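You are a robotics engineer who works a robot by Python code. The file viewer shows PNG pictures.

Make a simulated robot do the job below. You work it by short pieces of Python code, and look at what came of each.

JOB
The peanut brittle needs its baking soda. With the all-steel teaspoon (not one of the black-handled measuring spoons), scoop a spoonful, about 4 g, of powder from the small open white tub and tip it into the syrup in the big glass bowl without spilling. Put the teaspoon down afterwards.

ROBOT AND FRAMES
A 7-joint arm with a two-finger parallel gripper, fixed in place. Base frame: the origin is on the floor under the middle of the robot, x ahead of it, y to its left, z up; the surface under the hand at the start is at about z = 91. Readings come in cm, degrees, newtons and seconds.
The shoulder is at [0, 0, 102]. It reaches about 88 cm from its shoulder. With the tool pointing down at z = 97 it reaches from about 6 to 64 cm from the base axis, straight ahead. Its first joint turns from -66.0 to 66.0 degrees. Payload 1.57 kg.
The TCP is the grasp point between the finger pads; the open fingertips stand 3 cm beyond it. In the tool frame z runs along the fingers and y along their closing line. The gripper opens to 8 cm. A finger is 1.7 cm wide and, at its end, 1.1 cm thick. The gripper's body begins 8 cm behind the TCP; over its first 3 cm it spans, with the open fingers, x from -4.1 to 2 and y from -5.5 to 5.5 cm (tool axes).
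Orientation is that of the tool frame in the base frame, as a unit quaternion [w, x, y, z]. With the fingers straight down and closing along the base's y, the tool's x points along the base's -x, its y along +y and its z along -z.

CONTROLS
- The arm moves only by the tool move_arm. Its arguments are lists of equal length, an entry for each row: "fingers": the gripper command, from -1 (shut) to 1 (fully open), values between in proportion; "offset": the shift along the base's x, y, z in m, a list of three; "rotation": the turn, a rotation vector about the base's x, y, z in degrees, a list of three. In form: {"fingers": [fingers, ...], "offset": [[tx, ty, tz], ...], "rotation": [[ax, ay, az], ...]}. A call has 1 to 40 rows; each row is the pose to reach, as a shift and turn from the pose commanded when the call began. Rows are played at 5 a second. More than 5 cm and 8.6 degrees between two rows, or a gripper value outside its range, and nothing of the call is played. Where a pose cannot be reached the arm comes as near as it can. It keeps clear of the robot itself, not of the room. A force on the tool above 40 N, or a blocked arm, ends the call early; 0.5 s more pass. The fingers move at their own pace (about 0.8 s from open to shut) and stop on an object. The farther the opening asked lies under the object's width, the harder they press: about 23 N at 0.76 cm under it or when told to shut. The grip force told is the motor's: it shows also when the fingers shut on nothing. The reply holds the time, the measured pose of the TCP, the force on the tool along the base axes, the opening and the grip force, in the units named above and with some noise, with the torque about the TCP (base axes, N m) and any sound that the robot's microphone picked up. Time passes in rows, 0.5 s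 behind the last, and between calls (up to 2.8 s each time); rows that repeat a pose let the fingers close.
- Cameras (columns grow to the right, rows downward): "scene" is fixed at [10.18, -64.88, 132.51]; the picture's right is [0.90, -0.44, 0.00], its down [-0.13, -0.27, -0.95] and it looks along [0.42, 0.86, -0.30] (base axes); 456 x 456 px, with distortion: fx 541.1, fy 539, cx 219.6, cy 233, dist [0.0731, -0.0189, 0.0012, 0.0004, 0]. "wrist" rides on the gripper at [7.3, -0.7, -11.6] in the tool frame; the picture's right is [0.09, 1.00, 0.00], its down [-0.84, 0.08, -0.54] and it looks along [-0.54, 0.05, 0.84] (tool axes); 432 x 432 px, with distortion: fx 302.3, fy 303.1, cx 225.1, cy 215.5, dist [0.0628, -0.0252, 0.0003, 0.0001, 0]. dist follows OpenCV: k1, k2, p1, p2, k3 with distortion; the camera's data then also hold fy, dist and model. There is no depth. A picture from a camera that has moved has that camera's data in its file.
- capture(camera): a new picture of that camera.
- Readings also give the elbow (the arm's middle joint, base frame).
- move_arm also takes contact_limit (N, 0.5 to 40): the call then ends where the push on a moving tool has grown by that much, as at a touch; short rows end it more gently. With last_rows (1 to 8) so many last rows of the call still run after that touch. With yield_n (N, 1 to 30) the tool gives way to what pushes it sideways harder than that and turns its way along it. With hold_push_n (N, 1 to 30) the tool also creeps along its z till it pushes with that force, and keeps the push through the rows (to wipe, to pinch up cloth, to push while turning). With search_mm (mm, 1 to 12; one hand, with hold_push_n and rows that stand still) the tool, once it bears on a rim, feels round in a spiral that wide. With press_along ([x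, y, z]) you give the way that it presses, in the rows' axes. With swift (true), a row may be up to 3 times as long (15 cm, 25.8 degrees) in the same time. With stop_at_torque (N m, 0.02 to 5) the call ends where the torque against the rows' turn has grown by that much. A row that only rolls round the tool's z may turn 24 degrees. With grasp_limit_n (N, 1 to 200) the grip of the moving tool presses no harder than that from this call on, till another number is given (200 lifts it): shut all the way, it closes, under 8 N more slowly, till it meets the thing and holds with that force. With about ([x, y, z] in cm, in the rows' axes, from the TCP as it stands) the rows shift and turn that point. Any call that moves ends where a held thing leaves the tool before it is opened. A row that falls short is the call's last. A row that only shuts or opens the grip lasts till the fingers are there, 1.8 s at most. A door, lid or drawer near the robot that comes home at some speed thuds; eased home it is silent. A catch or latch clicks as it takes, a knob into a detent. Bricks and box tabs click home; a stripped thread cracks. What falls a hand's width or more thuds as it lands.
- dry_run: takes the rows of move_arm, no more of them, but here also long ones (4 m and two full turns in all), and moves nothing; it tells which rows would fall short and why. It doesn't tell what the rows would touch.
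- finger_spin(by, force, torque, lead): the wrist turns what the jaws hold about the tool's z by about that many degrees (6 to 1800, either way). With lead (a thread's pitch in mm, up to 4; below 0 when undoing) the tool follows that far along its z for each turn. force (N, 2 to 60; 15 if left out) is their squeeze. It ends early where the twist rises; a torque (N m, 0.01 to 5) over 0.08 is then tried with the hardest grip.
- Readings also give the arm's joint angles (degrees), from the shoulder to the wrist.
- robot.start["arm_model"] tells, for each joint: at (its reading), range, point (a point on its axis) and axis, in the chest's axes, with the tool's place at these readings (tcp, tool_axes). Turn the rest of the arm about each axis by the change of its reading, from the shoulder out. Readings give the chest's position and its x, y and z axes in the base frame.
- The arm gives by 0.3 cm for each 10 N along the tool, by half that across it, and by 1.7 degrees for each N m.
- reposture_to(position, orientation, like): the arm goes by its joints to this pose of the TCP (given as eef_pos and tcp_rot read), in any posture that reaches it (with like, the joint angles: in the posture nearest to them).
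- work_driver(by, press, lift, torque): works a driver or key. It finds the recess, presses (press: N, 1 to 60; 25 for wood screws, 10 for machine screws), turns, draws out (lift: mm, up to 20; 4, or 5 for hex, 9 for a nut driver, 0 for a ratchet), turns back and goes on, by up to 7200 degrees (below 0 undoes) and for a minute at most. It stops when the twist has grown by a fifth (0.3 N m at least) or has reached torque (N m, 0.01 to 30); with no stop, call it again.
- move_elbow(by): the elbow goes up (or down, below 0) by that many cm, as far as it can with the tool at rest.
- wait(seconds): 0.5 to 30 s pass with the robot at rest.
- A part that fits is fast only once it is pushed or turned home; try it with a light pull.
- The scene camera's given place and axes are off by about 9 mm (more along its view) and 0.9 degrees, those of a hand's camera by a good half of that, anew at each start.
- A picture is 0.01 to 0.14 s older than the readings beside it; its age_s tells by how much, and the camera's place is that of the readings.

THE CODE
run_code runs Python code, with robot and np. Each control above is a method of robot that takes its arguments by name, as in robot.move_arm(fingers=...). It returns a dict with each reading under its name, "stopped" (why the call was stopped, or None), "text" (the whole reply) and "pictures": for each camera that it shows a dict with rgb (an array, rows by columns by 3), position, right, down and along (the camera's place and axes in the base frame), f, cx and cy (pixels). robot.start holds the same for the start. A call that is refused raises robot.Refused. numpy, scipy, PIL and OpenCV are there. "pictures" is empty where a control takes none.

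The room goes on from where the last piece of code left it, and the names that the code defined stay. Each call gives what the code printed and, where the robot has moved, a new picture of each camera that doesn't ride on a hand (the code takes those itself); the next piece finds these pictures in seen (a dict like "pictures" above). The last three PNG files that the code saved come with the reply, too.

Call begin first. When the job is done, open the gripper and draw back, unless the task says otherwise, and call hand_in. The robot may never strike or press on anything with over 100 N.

Request:
begin()

```text
The code runs in /workdir/runs/start0.
time: 0.0
eef_pos: [38.62, -2.76, 123.43]
tcp_rot: [0.0, 0.0, 1.0, 0.0]
ft_force: [-0.4, -0.7, 0.4]
ft_torque: [0.01, 0.04, 0.01]
grip_width: 8.0
grasp_force: 0.1
joint angles: [4.1, 14.4, -3.9, 69.2, 0.0, 100.3, -4.1]
elbow: [10.89, -0.68, 137.52]
chest position: [0.05, -0.09, 102.03]
chest axes: [[1.0, 0.0, 0.0], [0.0, 1.0, 0.0], [0.0, 0.0, 1.0]]
at 0 s; pictures: scene
```

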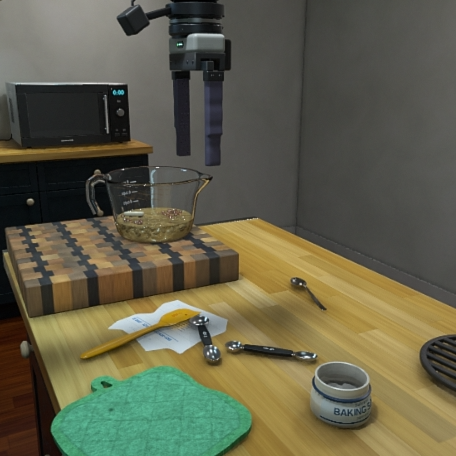

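```python
from PIL import Image
import cv2
print(robot.start.keys())
print(robot.start['text'])
print(robot.start['arm_model'])
def save(p,name,scale=2):
    im=Image.fromarray(p['rgb'])
    im=im.resize((im.width*scale,im.height*scale),Image.LANCZOS)
    im.save(name)
r=robot.capture(camera='wrist')
print(r['text'])
w0=r['pictures']['wrist']
print({k:v for k,v in w0.items() if k!='rgb'})
s0=robot.start['pictures']['scene']
print({k:v for k,v in s0.items() if k!='rgb'})
save(w0,'w0.png');save(s0,'s0.png')
```

```text
dict_keys(['stopped', 'text', 'time', 'eef_pos', 'tcp_rot', 'ft_force', 'ft_torque', 'grip_width', 'grasp_force', 'joint angles', 'elbow', 'chest position', 'chest axes', 'pictures', 'arm_model'])
time: 0.0
eef_pos: [38.62, -2.76, 123.43]
tcp_rot: [0.0, 0.0, 1.0, 0.0]
ft_force: [-0.4, -0.7, 0.4]
ft_torque: [0.01, 0.04, 0.01]
grip_width: 8.0
grasp_force: 0.1
joint angles: [4.1, 14.4, -3.9, 69.2, 0.0, 100.3, -4.1]
elbow: [10.89, -0.68, 137.52]
chest position: [0.05, -0.09, 102.03]
chest axes: [[1.0, 0.0, 0.0], [0.0, 1.0, 0.0], [0.0, 0.0, 1.0]]
{'at': [4.09, 14.37, -3.93, 69.24, 0.0, 100.32, -4.09], 'range': [[-64.0, 64.0], [-84.0, 118.0], [-26.0, 95.0], [2.0, 147.0], [-164.0, 164.0], [-115.0, 115.0], [-172.0, 172.0]], 'point': [[0.0, 0.0, -11.8], [0.0, 0.0, 0.0], [4.57, -0.33, 17.9], [10.73, -0.77, 35.56], [19.33, -1.38, 40.04], [38.71, -2.76, 43.58], [38.71, -2.77, 36.98]], 'axis': [[0.0, 0.0, -1.0], [0.0712, 0.9975, 0.0], [0.0712, 0.9975, 0.0], [0.0712, 0.9975, 0.0], [0.9813, -0.0701, 0.1792], [0.0713, 0.9975, -0.0001], [-0.0001, -0.0001, -1.0]], 'slides': [False, False, False, False, False, False, False], 'tcp': [38.71, -2.77, 21.48], 'tool_axes': [[-1.0, 0.0, 0.0001], [0.0, 1.0, -0.0001], [-0.0001, -0.0001, -1.0]]}
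taken
{'position': array([ 31.4 ,  -3.37, 134.99]), 'right': array([-9.160e-02,  9.958e-01, -3.000e-04]), 'down': array([0.8375, 0.0772, 0.5409]), 'along': array([ 0.5386,  0.0494, -0.841 ]), 'f': 302.3, 'cx': 225.1, 'cy': 215.5, 'fy': 303.1, 'dist': array([ 0.0628, -0.0252,  0.0003,  0.0001,  0.    ]), 'model': 'radial', 'age_s': 0.018}
{'position': array([ 10.18, -64.88, 132.51]), 'right': array([ 0.8999, -0.4361,  0.    ]), 'down': array([-0.1297, -0.2676, -0.9548]), 'along': array([ 0.4163,  0.8592, -0.2974]), 'f': 541.1, 'cx': 219.6, 'cy': 233.0, 'fy': 539.0, 'dist': array([ 0.0731, -0.0189,  0.0012,  0.0004,  0.    ]), 'model': 'radial', 'age_s': 0.067}
at 0 s; pictures: w0.png, s0.png
```

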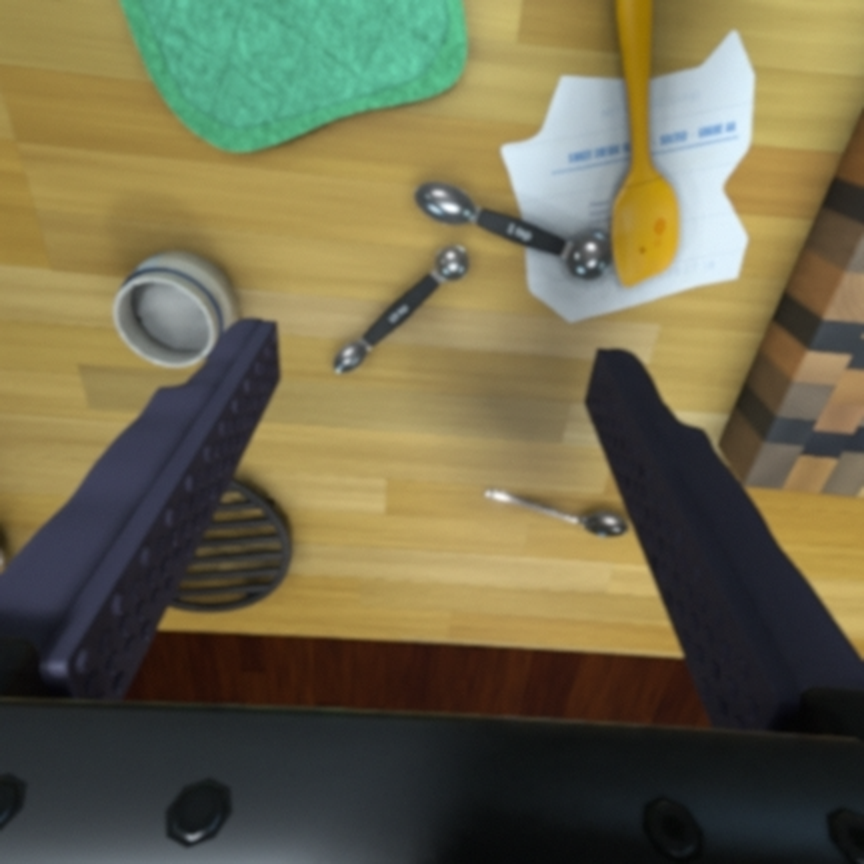

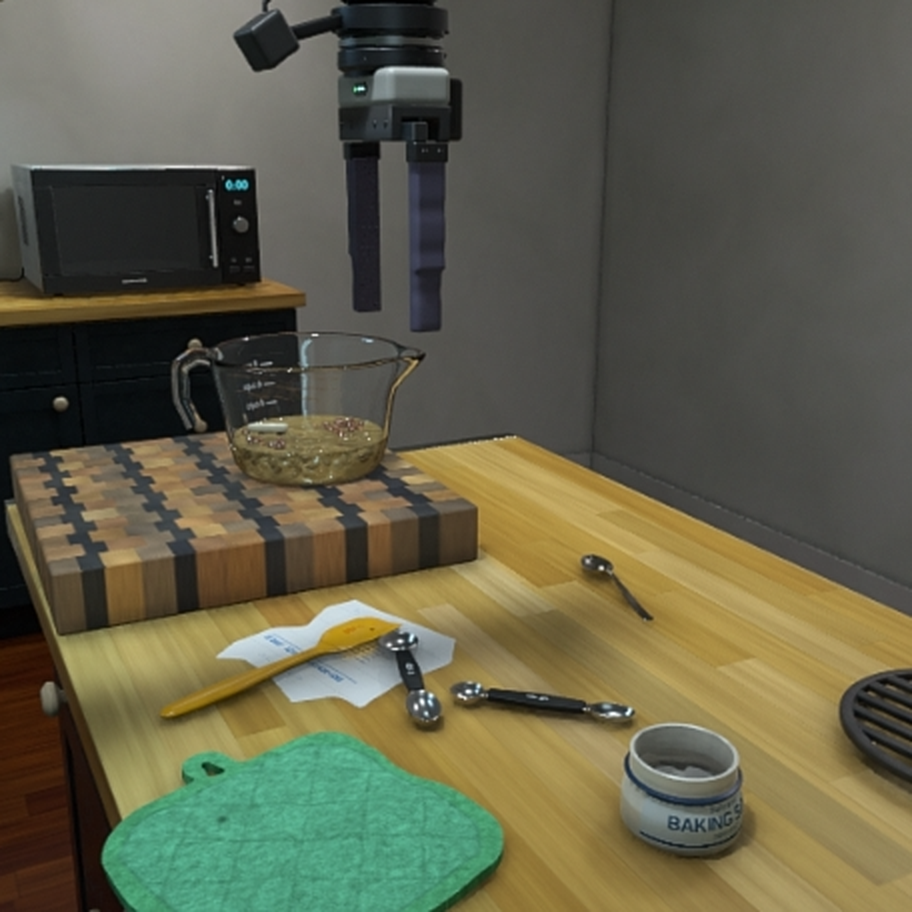

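```python
from scipy.spatial.transform import Rotation as Rot
def K(p): return np.array([[p['f'],0,p['cx']],[0,p['fy'],p['cy']],[0,0,1.]])
def ray(p,u,v):
    n=cv2.undistortPoints(np.array([[[u,v]]],float),K(p),np.array(p['dist']))[0,0]
    d=n[0]*p['right']+n[1]*p['down']+p['along']
    return np.array(p['position'],float),d/np.linalg.norm(d)
def onz(p,u,v,z):
    o,d=ray(p,u,v); return o+d*(z-o[2])/d[2]
def proj(p,X):
    X=np.atleast_2d(np.array(X,float))-p['position']
    c=np.stack([X@p['right'],X@p['down'],X@p['along']],1)
    uv,_=cv2.projectPoints(c,np.zeros(3),np.zeros(3),K(p),np.array(p['dist']))
    return uv[:,0]
def tri(obs):
    A=np.zeros((3,3));b=np.zeros(3);rs=[]
    for p,u,v in obs:
        o,d=ray(p,u,v);M=np.eye(3)-np.outer(d,d);A+=M;b+=M@o;rs.append((o,M))
    X=np.linalg.solve(A,b)
    return X,[round(float(np.linalg.norm(M@(X-o))),2) for o,M in rs]
np.set_printoptions(precision=2,suppress=True)
def h(u): return (u+0.5)/2-0.5
print('spoon bowl',tri([(w0,h(604),h(523)),(s0,h(597),h(566))]))
print('spoon end',tri([(w0,h(486),h(493)),(s0,h(650),h(618))]))
print('tub rim',tri([(w0,h(167),h(318)),(s0,h(683),h(752))]))
print('board corner',tri([(w0,h(720),h(445)),(s0,h(477),h(559))]))
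print('ms',tri([(w0,h(452),h(262)),(s0,h(468),h(692))]))
for z in (91,):
    print(onz(w0,h(604),h(523),z),onz(w0,h(486),h(493),z))
    print(onz(s0,h(597),h(566),z),onz(s0,h(650),h(618),z))
print(onz(s0,h(308),h(462),97.5))
def crop(p,box,name,scale=6):
    im=Image.fromarray(p['rgb']).crop(box)
    im=im.resize((im.width*scale,im.height*scale),Image.BICUBIC); im.save(name)
crop(s0,(270,260,390,440),'a.png',5)
crop(s0,(70,150,230,260),'b.png',6)
```

```text
spoon bowl (array([65.38, 13.66, 93.6 ]), [0.76, 0.76])
spoon end (array([63.43,  2.89, 93.19]), [0.68, 0.68])
tub rim (array([ 48.13, -20.26,  97.27]), [0.35, 0.35])
board corner (array([56.9 , 21.63, 92.73]), [0.74, 0.74])
ms (array([43.67, -1.91, 93.1 ]), [0.63, 0.63])
[68.52 14.7  91.  ] [65.99  3.08 91.  ]
[67.8  18.23 91.  ] [65.3   6.16 91.  ]
[46.86 44.1  97.5 ]
at 0 s; pictures: a.png, b.png
```

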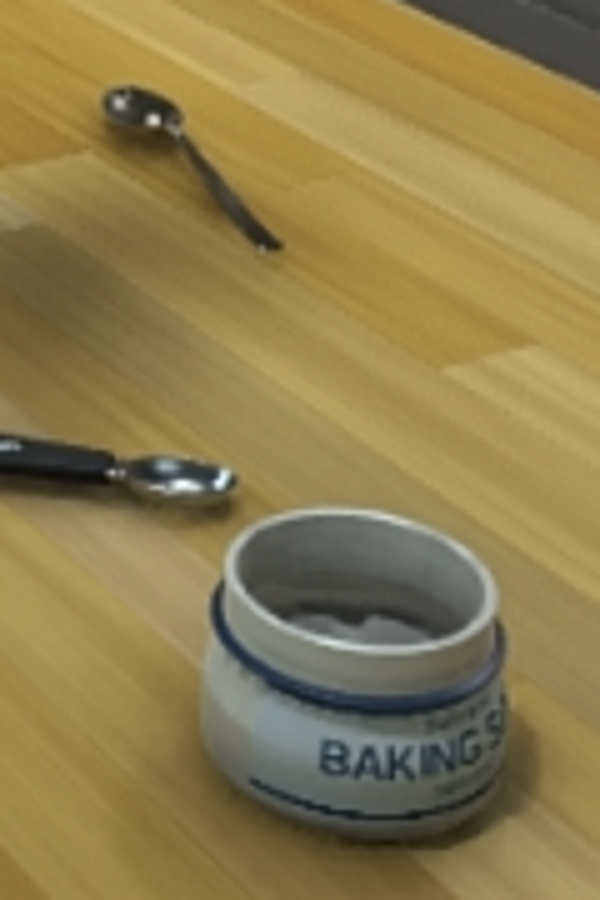

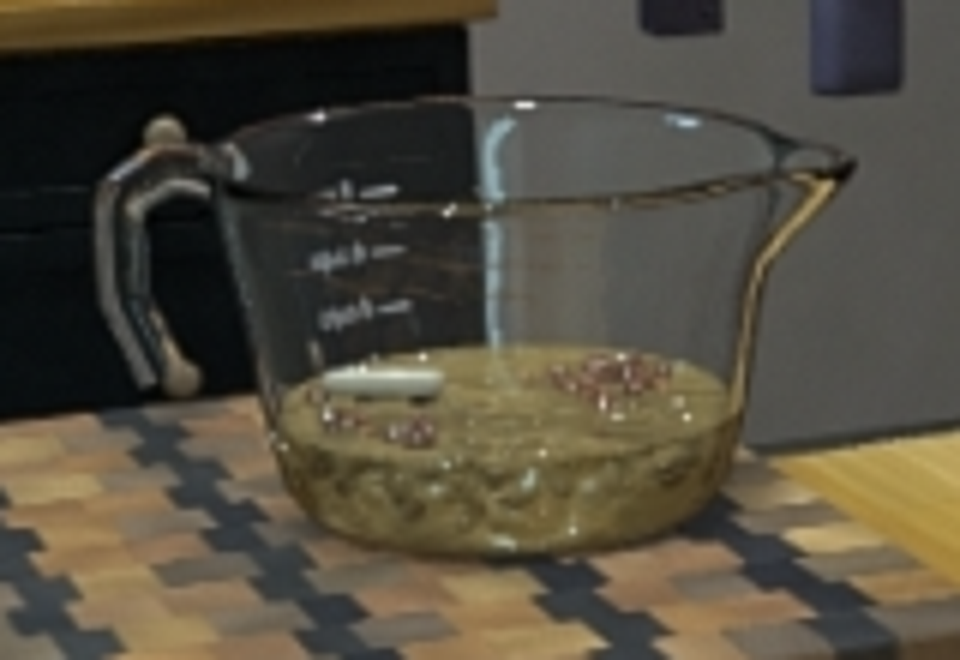

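```python
R0=np.array([[-1,0,0],[0,1,0],[0,0,-1.]])
def q2R(q): return Rot.from_quat([q[1],q[2],q[3],q[0]]).as_matrix()
def R2q(R):
    x,y,z,w=Rot.from_matrix(R).as_quat(); return [w,x,y,z]
def rv(v): return Rot.from_rotvec(np.radians(np.array(v,float))).as_matrix()
S={'p':np.array(robot.start['eef_pos'],float),'R':q2R(robot.start['tcp_rot']),'g':1.0,'last':robot.start}
def interp(p0,Ra,p1,Rb,step=3.0,astep=6.0,nmin=1):
    d=np.array(p1,float)-p0; w=Rot.from_matrix(Rb@Ra.T).as_rotvec()
    n=int(max(nmin,np.ceil(np.linalg.norm(d)/step),np.ceil(np.degrees(np.linalg.norm(w))/astep)))
    return [(p0+d*(i/n),Rot.from_rotvec(w*i/n).as_matrix()@Ra) for i in range(1,n+1)]
def rows(poses,g=None):
    g=S['g'] if g is None else g
    return dict(fingers=[float(g)]*len(poses) if np.isscalar(g) else [float(x) for x in g],
      offset=[[float(x) for x in (p-S['p'])/100] for p,R in poses],
      rotation=[[float(x) for x in np.degrees(Rot.from_matrix(R@S['R'].T).as_rotvec())] for p,R in poses])
def brief(r):
    pe=np.array(r['eef_pos'])-S['p']; ae=np.degrees(Rot.from_matrix(q2R(r['tcp_rot'])@S['R'].T).as_rotvec())
    print('t',r['time'],'pos',r['eef_pos'],'err',pe,ae,'F',r['ft_force'],'T',r['ft_torque'],'w',r['grip_width'],'gf',r['grasp_force'],'J',r['joint angles'],'stopped',r['stopped'])
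def play(poses,g=None,verbose=False,**kw):
    for i in range(0,len(poses),40):
        ch=poses[i:i+40]
        gg=g if (g is None or np.isscalar(g)) else g[i:i+40]
        r=robot.move_arm(**rows(ch,gg),**kw)
        S['last']=r
        if gg is not None: S['g']=gg if np.isscalar(gg) else gg[-1]
        if r['stopped']:
            S['p']=np.array(r['eef_pos'],float);S['R']=q2R(r['tcp_rot'])
            print(r['text']); return r
        S['p']=np.array(ch[-1][0],float);S['R']=ch[-1][1]
    if verbose: print(r['text'])
    brief(r)
    return r
def goto(p,R=None,g=None,step=3.0,astep=6.0,nmin=1,**kw):
    R=S['R'] if R is None else R
    return play(interp(S['p'],S['R'],p,R,step,astep,nmin),g,**kw)
def dry(poses):
    r=robot.dry_run(**rows([(np.array(p,float),R) for p,R in poses])); print(r['text']); return r
W={}
def shot(name,cam='wrist',sv=True,scale=2):
    r=robot.capture(camera=cam); p=r['pictures'][cam]; p['tcp']=np.array(S['last']['eef_pos']);p['R']=q2R(S['last']['tcp_rot']); W[name]=p
    if sv: save(p,name+'.png',scale)
    return p
w0['tcp']=S['p'].copy();w0['R']=S['R'].copy();W['w0']=w0
r=goto([46,-20,113],R0,verbose=True)
shot('w1')
r=goto([46,-20,110],rv([0,20,0])@R0)
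shot('w2')
```

```text
time: 2.1
eef_pos: [46.01, -19.98, 112.91]
tcp_rot: [0.0, 0.0, 1.0, 0.001]
ft_force: [0.3, 0.1, 0.7]
ft_torque: [-0.01, 0.0, 0.01]
grip_width: 8.0
grasp_force: 0.2
joint angles: [23.5, 30.4, 0.0, 60.0, 0.1, 89.6, -23.5]
elbow: [19.11, -8.73, 132.16]
joints allow a turn about the tool's z of: [190.0, -140.0]
chest position: [0.05, -0.09, 102.03]
chest axes: [[1.0, 0.0, 0.0], [0.0, 1.0, 0.0], [0.0, 0.0, 1.0]]
t 2.1 pos [46.01, -19.98, 112.91] err [ 0.01  0.02 -0.09] [0.11 0.   0.  ] F [0.3, 0.1, 0.7] T [-0.01, 0.0, 0.01] w 8.0 gf 0.2 J [23.5, 30.4, 0.0, 60.0, 0.1, 89.6, -23.5] stopped None
t 3.3 pos [46.11, -19.85, 109.81] err [ 0.11  0.15 -0.19] [-0.11  0.04  0.02] F [0.5, 0.1, -0.7] T [-0.03, 0.01, 0.02] w 8.0 gf 0.1 J [20.4, 47.4, -3.7, 42.3, -7.6, 112.6, -22.2] stopped None
at 3 s; pictures: scene, w1.png, w2.png
```

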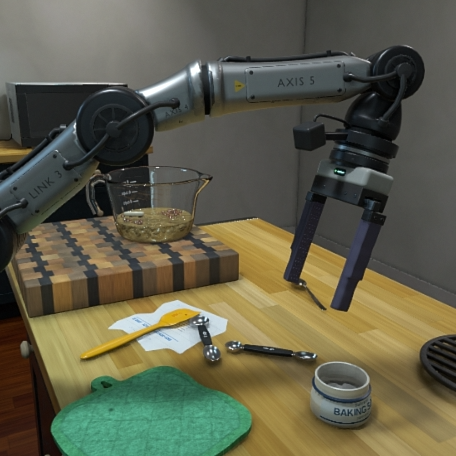

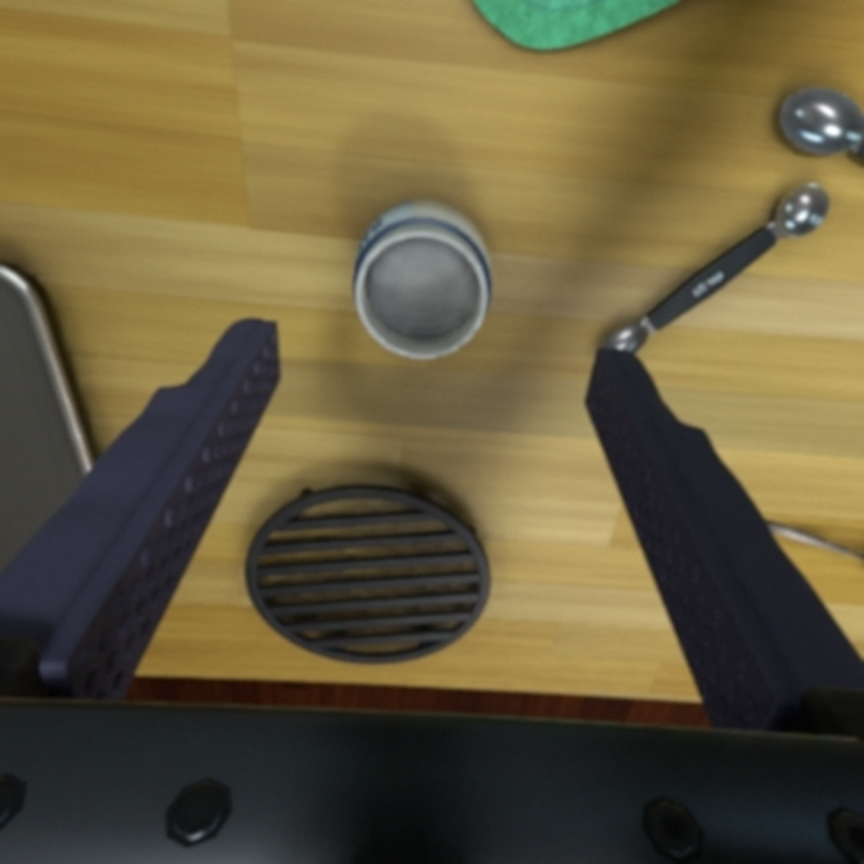

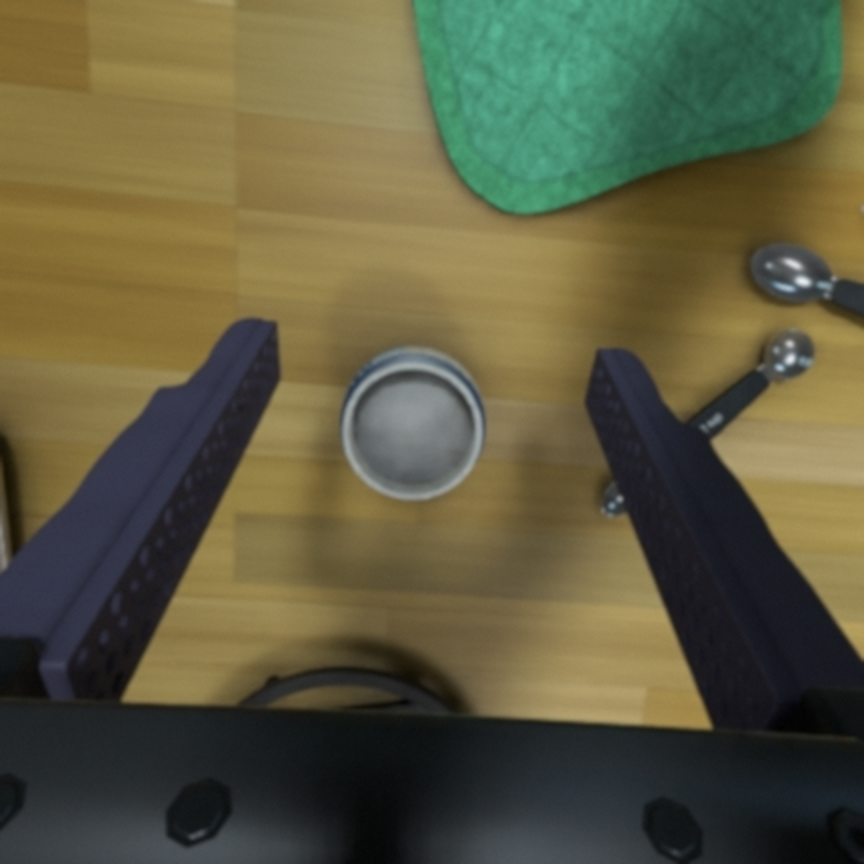

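```python
def settle(n=2): return play([(S['p'].copy(),S['R'])]*n)
r=goto([47,-20.5,103.5],rv([0,15,0])@R0); settle()
shot('w3')
r=goto([48,-20.5,104],rv([0,0,-70])@rv([0,-15,0])@R0); settle()
shot('w4')
r=goto([48,-20.5,104],rv([0,0,60])@rv([0,-15,0])@R0); settle()
shot('w5')
```

```text
t 4.3 pos [47.07, -20.4, 103.62] err [0.07 0.1  0.12] [ 0.23  0.17 -0.03] F [0.1, -0.4, 0.3] T [0.0, -0.02, 0.02] w 8.0 gf 0.1 J [21.2, 42.3, 2.7, 53.9, -5.4, 95.2, -21.0] stopped None
t 4.7 pos [47.07, -20.41, 103.63] err [0.07 0.09 0.13] [ 0.23  0.06 -0.03] F [0.7, 0.5, 0.1] T [0.01, 0.0, 0.04] w 8.0 gf 0.0 J [21.2, 42.3, 2.7, 54.0, -5.4, 95.1, -21.0] stopped None
t 7.7 pos [48.1, -20.54, 103.99] err [ 0.1  -0.04 -0.01] [ 0.2   0.25 -0.32] F [-0.2, 0.4, -0.1] T [-0.01, 0.01, 0.0] w 8.0 gf 0.0 J [18.2, 23.0, 12.3, 74.2, -13.3, 61.9, 57.4] stopped None
t 8.1 pos [48.1, -20.54, 104.01] err [ 0.1  -0.04  0.01] [ 0.12  0.18 -0.06] F [0.1, 0.2, 0.0] T [0.01, -0.01, 0.01] w 8.0 gf 0.1 J [18.2, 23.0, 12.3, 74.2, -13.3, 61.9, 57.3] stopped None
t 12.9 pos [48.11, -20.49, 104.02] err [0.11 0.01 0.02] [-0.22 -0.11 -0.12] F [-1.7, -0.1, 0.9] T [0.03, 0.0, 0.02] w 8.0 gf 0.0 J [29.3, 29.3, 10.5, 65.8, 15.4, 74.6, -93.3] stopped None
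t 13.3 pos [48.12, -20.49, 104.02] err [0.12 0.01 0.02] [-0.12 -0.06 -0.11] F [-0.6, -0.3, -0.4] T [0.01, -0.03, -0.02] w 8.0 gf 0.1 J [29.3, 29.3, 10.5, 65.8, 15.4, 74.6, -93.2] stopped None
at 13 s; pictures: scene, w3.png, w4.png, w5.png
```

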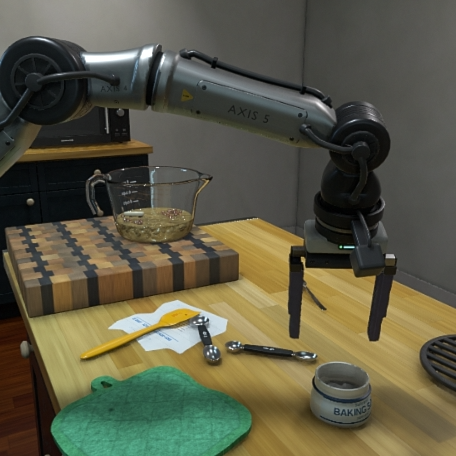

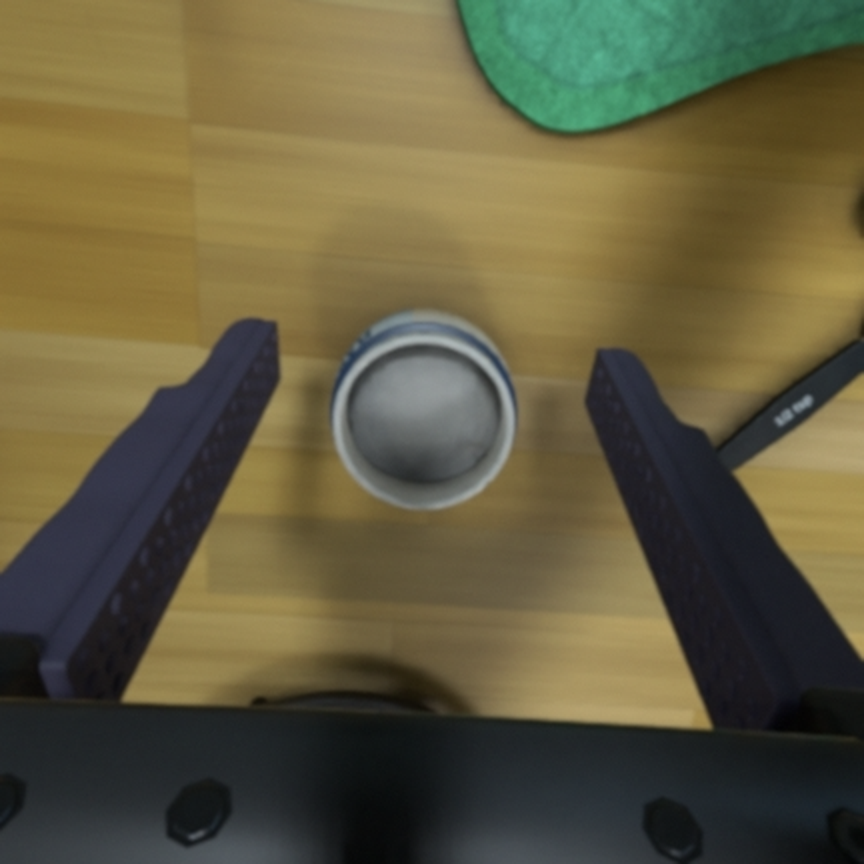

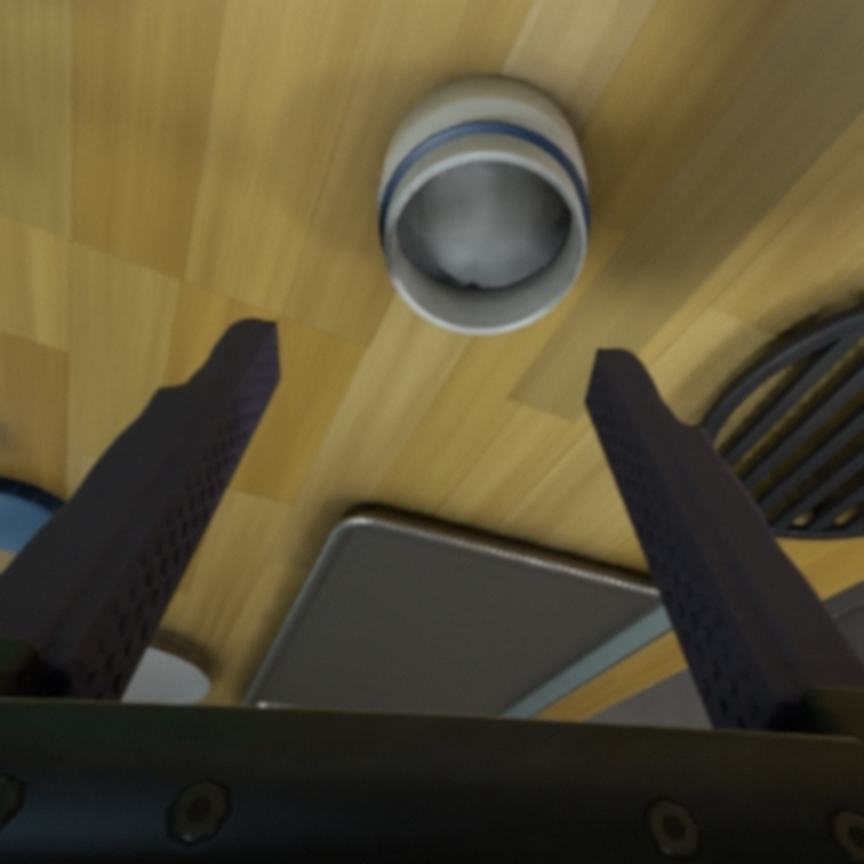

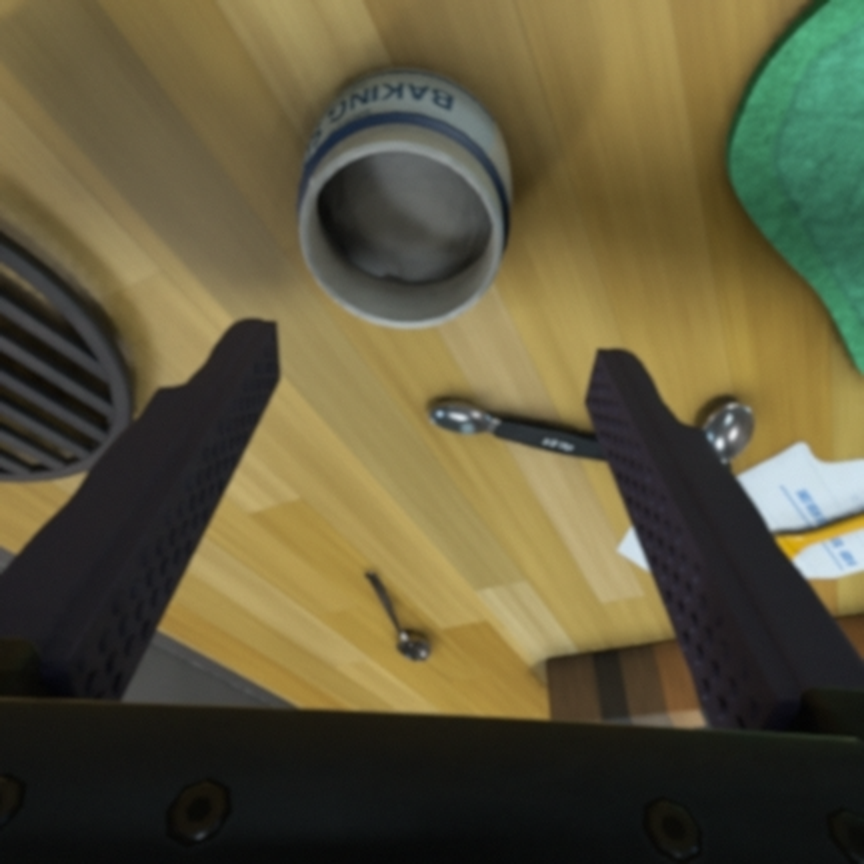

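```python
def Rg(yaw,lean): return rv([0,0,yaw])@rv([0,-lean,0])@R0   # fingers lean toward heading yaw; camera behind
for yaw,lean in [(78,0),(78,20),(78,30),(78,45),(-102,-20),(-102,-30),(-102,-45)]:
    R=Rg(yaw,lean); tip=np.array([66.3,5.5,91.2]); 
    print(yaw,lean,R[:,2]); dry([(tip-3*R[:,2],R)])
```

```text
78 0 [ 0.  0. -1.]
would fall short: row 1 (row 1: the arm is stretched; short by 2.9 cm and 2.0 degrees; no clear posture reaches the last pose from here; it does with the tool turned by [-6.0, -29.0, 0.0] degrees about the base axes)
78 20 [ 0.07  0.33 -0.94]
every row is in reach
78 30 [ 0.1   0.49 -0.87]
every row is in reach
78 45 [ 0.15  0.69 -0.71]
every row is in reach
-102 -20 [ 0.07  0.33 -0.94]
every row is in reach
-102 -30 [ 0.1   0.49 -0.87]
every row is in reach
-102 -45 [ 0.15  0.69 -0.71]
every row is in reach
at 13 s; pictures: scene
```

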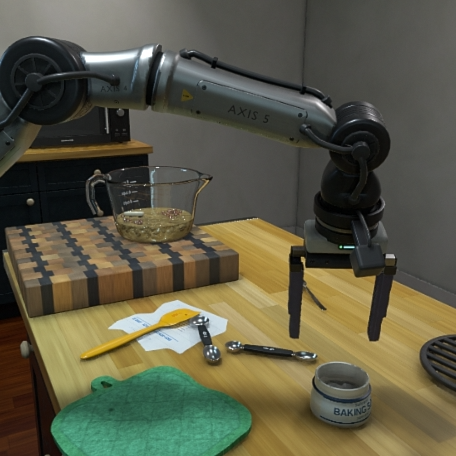

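```python
r=goto([52,-10,110],Rg(60,20))
r=goto([63,6,103],Rg(60,20)); settle(); shot('w6')
r=goto([63,8,100],Rg(0,20)); settle(); shot('w7')
r=goto([63,8,97],Rg(-10,45)); settle(); shot('w8')
```

```text
t 14.7 pos [52.01, -9.91, 110.04] err [0.01 0.09 0.04] [-0.07  0.14  0.07] F [0.6, 0.3, 0.4] T [-0.01, 0.0, 0.0] w 8.0 gf 0.0 J [18.8, 28.5, 7.0, 61.7, 19.8, 79.5, -81.9] stopped None
t 16.5 pos [63.18, 5.79, 103.07] err [ 0.18 -0.21  0.07] [-0.07  0.14  0.07] F [0.4, 0.0, -0.2] T [0.0, -0.01, 0.0] w 8.0 gf 0.1 J [0.6, 49.2, 3.0, 42.0, 17.8, 76.5, -63.4] stopped None
t 17.0 pos [63.3, 5.96, 102.85] err [ 0.3  -0.04 -0.15] [ 0.    0.05 -0.04] F [-0.2, -0.3, -0.5] T [0.01, -0.01, 0.0] w 8.0 gf 0.0 J [0.6, 49.1, 3.2, 42.3, 17.9, 76.2, -63.5] stopped None
t 19.4 pos [63.12, 7.94, 100.03] err [ 0.12 -0.06  0.03] [ 0.15 -0.04 -0.21] F [0.3, 0.1, 0.5] T [-0.02, -0.05, 0.02] w 8.0 gf 0.0 J [-8.1, 38.9, 10.5, 57.0, -3.1, 53.9, 9.6] stopped None
t 19.9 pos [63.12, 7.96, 100.0] err [ 0.12 -0.04  0.  ] [ 0.25  0.08 -0.07] F [-0.5, 0.6, 0.1] T [-0.05, 0.0, -0.01] w 8.0 gf 0.2 J [-8.1, 38.9, 10.5, 57.0, -3.1, 53.9, 9.5] stopped None
t 21.5 pos [63.16, 8.05, 97.07] err [0.16 0.05 0.07] [ 0.08 -0.26 -0.15] F [0.3, 1.0, -0.1] T [0.0, 0.01, -0.01] w 8.0 gf 0.1 J [-12.7, 22.1, 32.5, 71.4, -56.1, 19.2, 71.1] stopped None
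t 21.9 pos [63.18, 8.01, 97.1] err [0.18 0.01 0.1 ] [-0.03 -0.25 -0.19] F [0.1, -0.6, -0.6] T [0.01, 0.01, 0.02] w 8.0 gf 0.1 J [-12.7, 22.2, 32.4, 71.4, -56.0, 19.3, 71.0] stopped None
at 22 s; pictures: scene, w6.png, w7.png, w8.png
```

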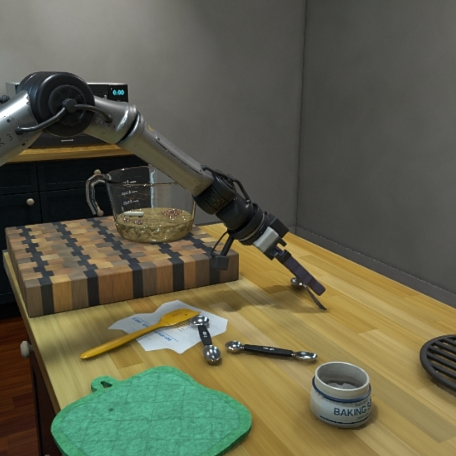

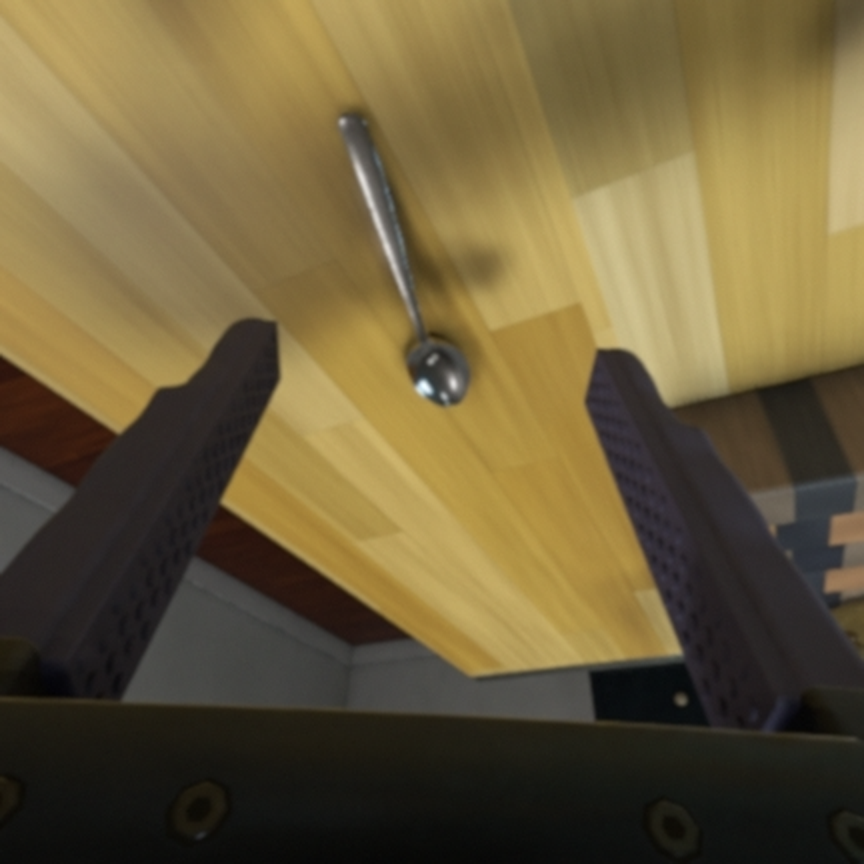

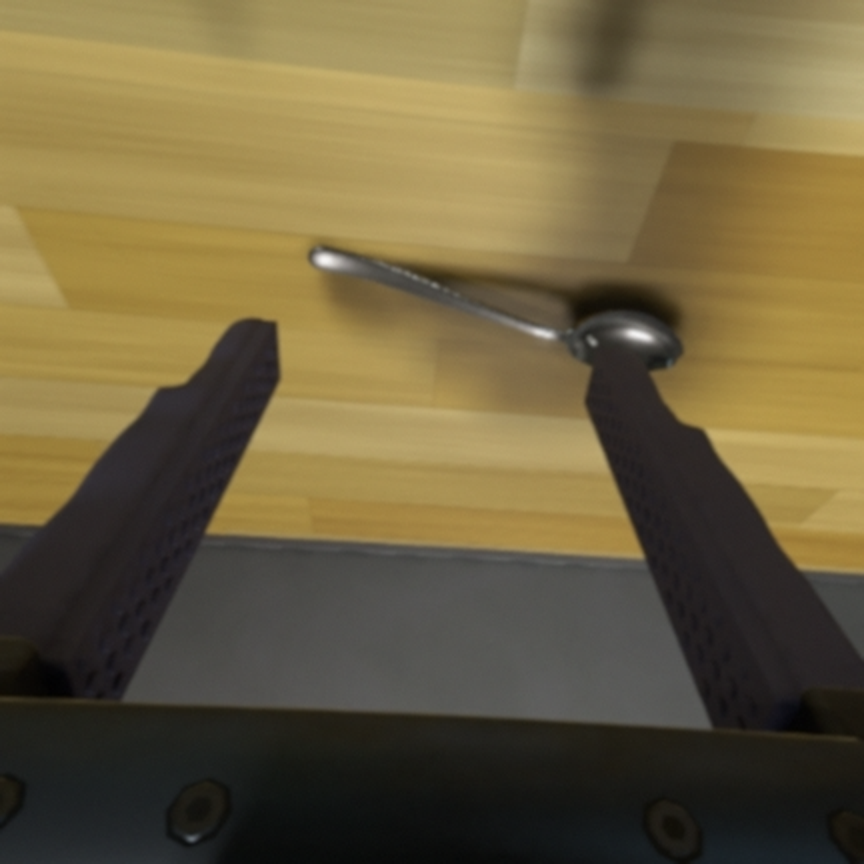

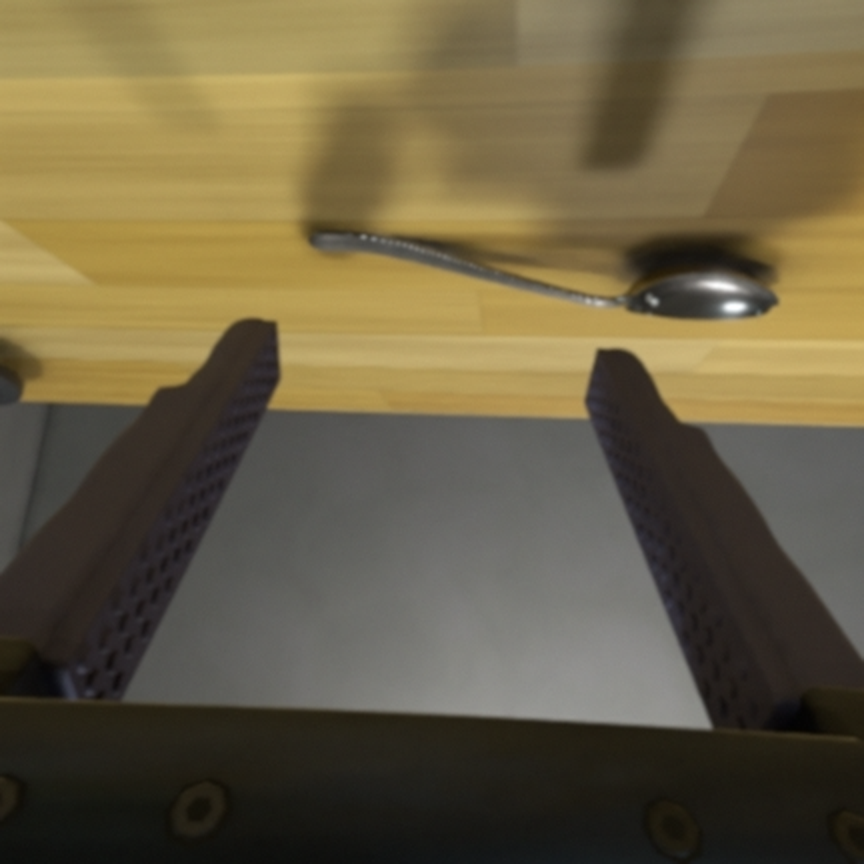

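```python
r=goto([62,8,103],Rg(0,10)); settle(); shot('w9',sv=False)
p=W['w9']
for X in [(0.85,4,3),(-0.85,4,3),(0.85,-4,3),(-0.85,-4,3)]:
    print(X,proj(p,p['tcp']+p['R']@np.array(X))*2+0.5)
def ortho(p,x0,x1,y0,y1,z=91,res=0.05):
    xs=np.arange(x1,x0,-res);ys=np.arange(y1,y0,-res)
    X,Y=np.meshgrid(xs,ys,indexing='ij')
    P=np.stack([X.ravel(),Y.ravel(),np.full(X.size,z)],1)
    D=P-p['position']; c=np.stack([D@p['right'],D@p['down'],D@p['along']],1)
    x=c[:,0]/c[:,2];y=c[:,1]/c[:,2];r2=x*x+y*y;k=p['dist']
    f=1+k[0]*r2+k[1]*r2*r2
    u=p['f']*(x*f+2*k[2]*x*y+k[3]*(r2+2*x*x))+p['cx'];v=p['fy']*(y*f+k[2]*(r2+2*y*y)+2*k[3]*x*y)+p['cy']
    bad=(c[:,2]<=0)|(r2>1.5);u[bad]=-10;v[bad]=-10
    return cv2.remap(p['rgb'],u.reshape(X.shape).astype(np.float32),v.reshape(X.shape).astype(np.float32),cv2.INTER_CUBIC)
ims=[ortho(W[n],54,76,-4,20) for n in ['w0','w6','w7','w9']]
Image.fromarray(np.vstack([np.hstack(ims[:2]),np.hstack(ims[2:])])).save('o.png')
save(p,'w9.png')
```

```text
t 23.8 pos [62.05, 8.05, 103.08] err [0.05 0.05 0.08] [-0.1   0.24 -0.12] F [-0.3, 0.2, -0.3] T [0.01, -0.02, 0.0] w 8.0 gf 0.1 J [-7.9, 49.5, -1.8, 47.0, -1.4, 75.5, 8.2] stopped None
t 24.3 pos [62.04, 8.03, 103.06] err [0.04 0.03 0.06] [-0.22  0.24 -0.13] F [0.9, -0.7, -0.2] T [0.03, -0.04, 0.02] w 8.0 gf 0.0 J [-7.9, 49.5, -1.8, 47.0, -1.5, 75.5, 8.2] stopped None
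(0.85, 4, 3) [[599.05 344.48]]
(-0.85, 4, 3) [[584.88 400.98]]
(0.85, -4, 3) [[288.41 317.53]]
(-0.85, -4, 3) [[291.94 377.12]]
at 24 s; pictures: scene, o.png, w9.png
```

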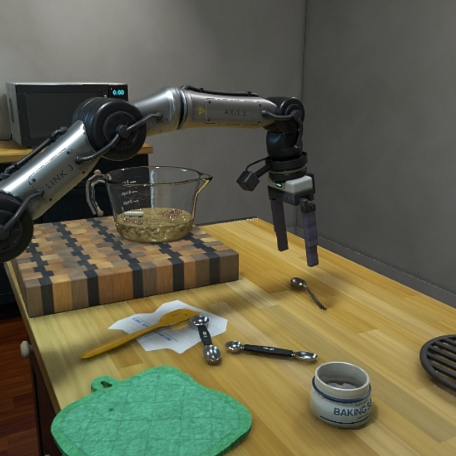

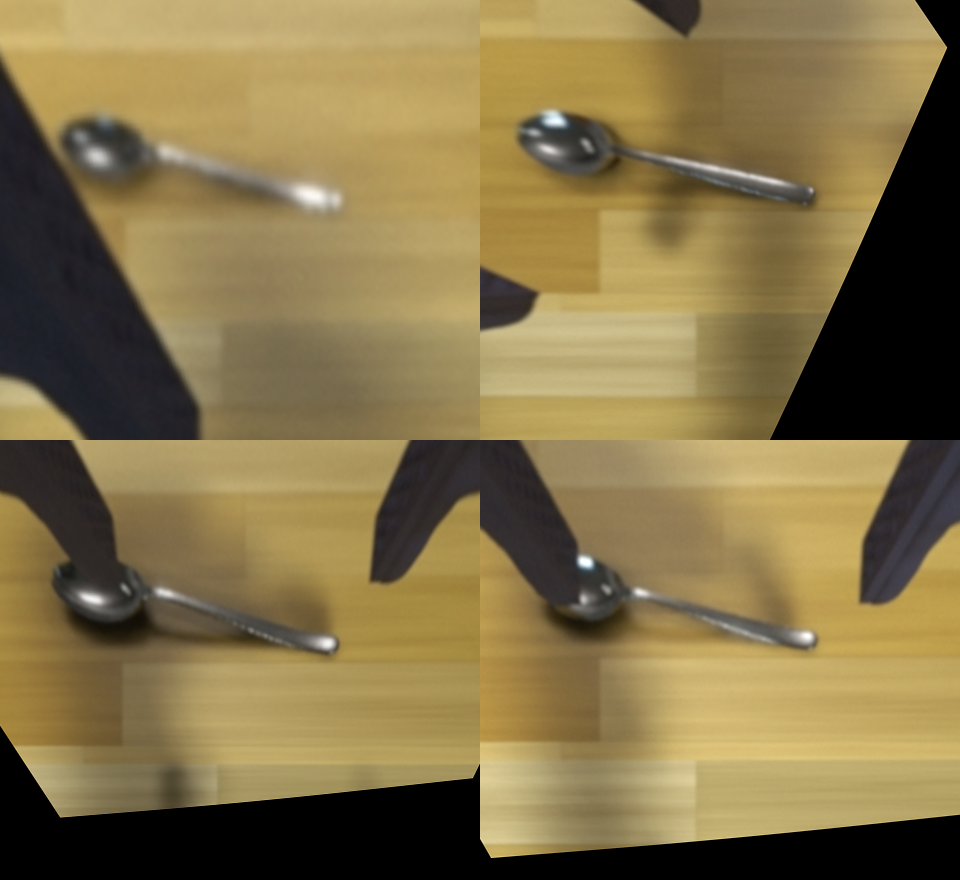

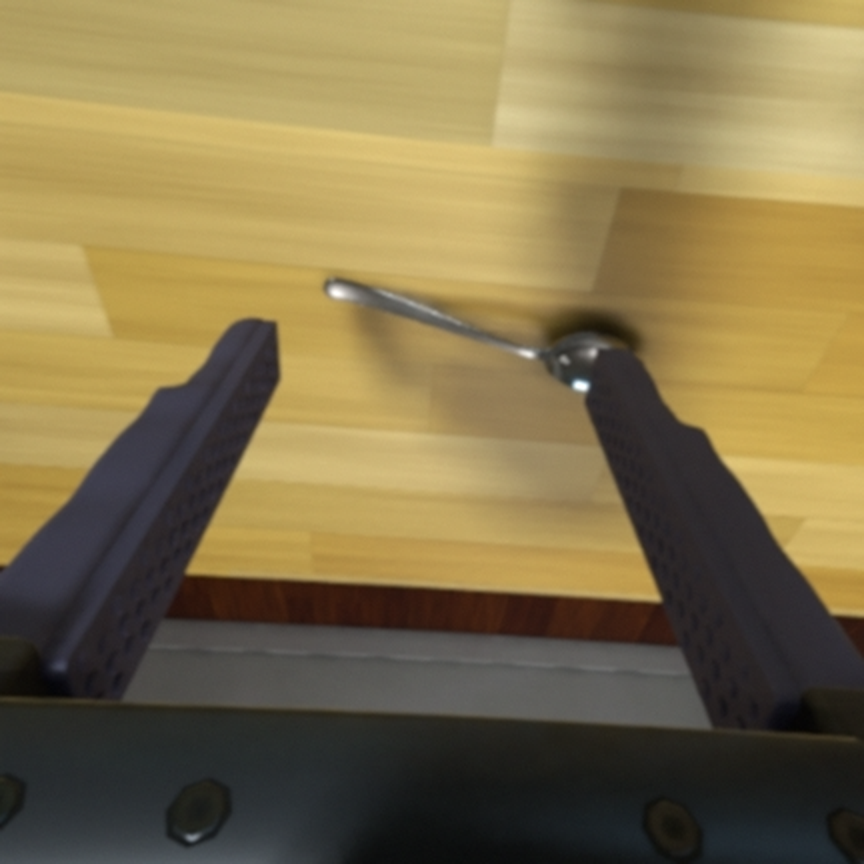

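```python
from scipy.optimize import least_squares
from scipy import ndimage as ndi
def adj(p,x):
    # x: 3 shift (tool frame, cm), 3 rot (tool frame, deg)
    R=p['R']; Q=R@rv(x[3:6])@R.T
    q=dict(p); q['position']=p['position']+R@np.array(x[:3])
    for k in('right','down','along'): q[k]=Q@p[k]
    return q
def adjs(p,x):
    Q=rv(x[3:6]);q=dict(p); q['position']=p['position']+np.array(x[:3])
    for k in('right','down','along'): q[k]=Q@p[k]
    return q
def fproj(p,P):
    D=np.atleast_2d(P)-p['position']; c=np.stack([D@p['right'],D@p['down'],D@p['along']],1)
    x=c[:,0]/c[:,2];y=c[:,1]/c[:,2];r2=x*x+y*y;k=p['dist']
    f=1+k[0]*r2+k[1]*r2*r2
    u=p['f']*(x*f+2*k[2]*x*y+k[3]*(r2+2*x*x))+p['cx'];v=p['fy']*(y*f+k[2]*(r2+2*y*y)+2*k[3]*x*y)+p['cy']
    bad=(c[:,2]<=0)|(r2>1.5);u[bad]=-10;v[bad]=-10
    return np.stack([u,v],1)
names=['w0','w1','w2','w3','w4','w5','w6','w7','w8','w9']
res=0.1
xs=np.arange(78,25,-res);ys=np.arange(22,-42,-res)
GX,GY=np.meshgrid(xs,ys,indexing='ij')
def woodmask(rgb):
    hsv=cv2.cvtColor(cv2.GaussianBlur(rgb,(0,0),1),cv2.COLOR_RGB2HSV)
    m=(hsv[...,0]>=16)&(hsv[...,0]<=30)&(hsv[...,1]>60)&(hsv[...,1]<205)&(hsv[...,2]>70)
    m=ndi.binary_opening(m,iterations=2)
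    return ndi.binary_erosion(m,iterations=5,border_value=0)
for n in names:
    W[n]['m']=woodmask(W[n]['rgb']).astype(np.float32)
    W[n]['L']=np.log(W[n]['rgb'].astype(np.float32)[...,1:].mean(2)+5)
def oL(p,z,s1,s2):
    uv=fproj(p,np.stack([GX.ravel(),GY.ravel(),np.full(GX.size,z)],1)).astype(np.float32)
    u=uv[:,0].reshape(GX.shape);v=uv[:,1].reshape(GX.shape)
    L=ndi.map_coordinates(p['L'],[v,u],order=1).astype(np.float32);m=(cv2.remap(p['m'],u,v,cv2.INTER_LINEAR)>0.99).astype(np.float32)
    d=np.linalg.norm(np.stack([GX,GY,np.full(GX.shape,z)],-1)-p['position'],axis=-1)
    m*= ((p['position'][2]-z)/d>0.45)
    g=lambda a,s:cv2.GaussianBlur(a,(0,0),s)
    H=g(L*m,s1)/(g(m,s1)+1e-4)-g(L*m,s2)/(g(m,s2)+1e-4)
    return H,g(m,s2*0.7)>0.9
import time,itertools
def gn(x,s1,s2,it=4):
    for k in range(it):
        base={n:oL(adj(W[n],x),x[6],s1,s2) for n in names}
        Js=[]
        for j in range(7):
            dx=np.zeros(7);dx[j]=0.04 if j not in(3,4,5) else 0.1
            Js.append({n:(oL(adj(W[n],x+dx),(x+dx)[6],s1,s2)[0]-base[n][0])/dx[j] for n in names})
        A=np.zeros((7,7));b=np.zeros(7);tot=0;cnt=0
        for a,c in itertools.combinations(names,2):
            m=base[a][1]&base[c][1]
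            if m.sum()<500: continue
            e=(base[a][0]-base[c][0])[m]; J=np.stack([(Js[j][a]-Js[j][c])[m] for j in range(7)],1)
            w=1/(1+(e/0.008)**2)
            A+=J.T@(J*w[:,None]);b+=J.T@(e*w);tot+=np.abs(e).sum();cnt+=m.sum()
        st=-np.linalg.solve(A+np.diag([1,1,1,1,1,1,0])*1e-3,b); x=x+1.5*st
        print(x,tot/cnt)
    return x
t=time.time()
xc=gn(np.array([0,0,0,0,0,0,91.]),3,9,4)
print(time.time()-t)
```

```text
[ 0.01  0.06  0.07 -0.09 -0.01  0.04 90.93] 0.01601105990352936
[ 0.01  0.11  0.12 -0.18 -0.02  0.06 90.89] 0.015147456452558583
[-0.01  0.16  0.13 -0.26 -0.02  0.04 90.9 ] 0.014290431353784246
[-0.05  0.21  0.13 -0.31 -0.03 -0.01 90.94] 0.013518309362424498
50.012306451797485
at 24 s; pictures: none, as the robot has not moved
```

```python
def gn(x,s1,s2,it=4,c=0.02,gain=2.0):
    for k in range(it):
        base={n:oL(adj(W[n],x),x[6],s1,s2) for n in names}
        if k%4==0:
          Js=[]
          for j in range(7):
            dx=np.zeros(7);dx[j]=0.04 if j not in(3,4,5) else 0.1
            Js.append({n:(oL(adj(W[n],x+dx),(x+dx)[6],s1,s2)[0]-base[n][0])/dx[j] for n in names})
        A=np.zeros((7,7));b=np.zeros(7);tot=0;cnt=0
        for a,cc in itertools.combinations(names,2):
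            m=base[a][1]&base[cc][1]
            if m.sum()<500: continue
            e=(base[a][0]-base[cc][0])[m]; J=np.stack([(Js[j][a]-Js[j][cc])[m] for j in range(7)],1)
            w=1/(1+(e/c)**2)
            A+=J.T@(J*w[:,None]);b+=J.T@(e*w);tot+=np.abs(e).sum();cnt+=m.sum()
        st=-np.linalg.solve(A,b); x=x+gain*st
        print(x,round(tot/cnt,5))
    return x
t=time.time()
xc=gn(xc,2.5,7,12,gain=1.7)
print(time.time()-t)
p=adj(W['w9'],xc)
for X in [(0.85,4,3),(-0.85,4,3),(0.85,-4,3),(-0.85,-4,3)]:
    print(X,proj(p,p['tcp']+p['R']@np.array(X))*2+0.5)
```

```text
[-0.14  0.3   0.07 -0.3   0.   -0.08 91.05] 0.01022
[-0.15  0.33  0.07 -0.25  0.   -0.06 91.06] 0.00959
[-0.16  0.35  0.07 -0.22  0.   -0.05 91.06] 0.0096
[-0.16  0.36  0.07 -0.21  0.   -0.05 91.06] 0.00961
[-0.18  0.38  0.08 -0.22  0.01 -0.1  91.08] 0.00961
[-0.19  0.39  0.07 -0.21  0.02 -0.09 91.08] 0.0095
[-0.19  0.39  0.07 -0.21  0.01 -0.09 91.08] 0.00951
[-0.19  0.39  0.07 -0.21  0.01 -0.09 91.08] 0.00951
[-0.19  0.41  0.08 -0.19  0.01 -0.11 91.08] 0.00951
[-0.19  0.41  0.08 -0.18  0.02 -0.1  91.08] 0.00951
[-0.19  0.42  0.08 -0.18  0.02 -0.1  91.08] 0.00952
[-0.19  0.42  0.08 -0.18  0.02 -0.1  91.08] 0.00952
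50.42634105682373
(0.85, 4, 3) [[583.03 337.66]]
(-0.85, 4, 3) [[569.52 395.13]]
(0.85, -4, 3) [[267.83 309.83]]
(-0.85, -4, 3) [[272.52 370.72]]
at 24 s; pictures: none, as the robot has not moved
```

```python
xc2=np.array([-0.1,0.2,0.05,-0.1,0,-0.05,91.05])
for x in (np.zeros(7),xc):
    A={n:adj(W[n],x) for n in names}
    def T(**k): return tri([(A[n],h(u),h(v)) for n,(u,v) in k.items()])
    print('end',T(w6=(349,114),w7=(309,256),w8=(308,239),w9=(324,286)))
    print('tip',T(w6=(449,406),w7=(683,352),w8=(779,301)))
    print('neck',T(w6=(423,341),w7=(562,337),w8=(622,302),w9=(538,353)))
    print('B',T(w9=(594,290),w7=(628,261),w8=(705,216),w6=(493,331)))
    print('A',T(w9=(622,187),w7=(673,142),w8=(767,97),w6=(580,303)))
crop(W['w8'],(140,100,400,180),'a.png',5)
crop(W['w6'],(150,45,260,215),'b.png',6)
ims=[]
for n,c in [('w3',(212,208)),('w4',(243,110)),('w5',(202,105)),('w2',(207,212))]:
    im=W[n]['rgb'][c[1]-70:c[1]+70,c[0]-70:c[0]+70].astype(float)
    im=np.clip((im/255)**0.8*1.3,0,1)*255
    ims.append(cv2.resize(im.astype(np.uint8),None,fx=4,fy=4,interpolation=cv2.INTER_CUBIC))
Image.fromarray(np.vstack([np.hstack(ims[:2]),np.hstack(ims[2:])])).save('o.png')
```

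```text
end (array([65.94,  3.16, 91.  ]), [0.26, 0.17, 0.12, 0.02])
tip (array([69.02, 17.53, 91.29]), [0.3, 0.38, 0.08])
neck (array([67.87, 12.42, 91.9 ]), [0.27, 0.19, 0.16, 0.19])
B (array([65.31, 14.25, 90.62]), [0.05, 0.21, 0.04, 0.22])
A (array([61.19, 14.24, 90.58]), [0.09, 0.23, 0.05, 0.29])
end (array([65.82,  3.69, 91.26]), [0.07, 0.06, 0.04, 0.16])
tip (array([68.59, 17.68, 91.7 ]), [0.15, 0.21, 0.07])
neck (array([67.63, 12.78, 92.22]), [0.02, 0.1, 0.16, 0.08])
B (array([65.09, 14.55, 91.01]), [0.12, 0.12, 0.04, 0.05])
A (array([61.04, 14.5 , 91.  ]), [0.09, 0.13, 0.04, 0.02])
at 24 s; pictures: a.png, b.png, o.png
```

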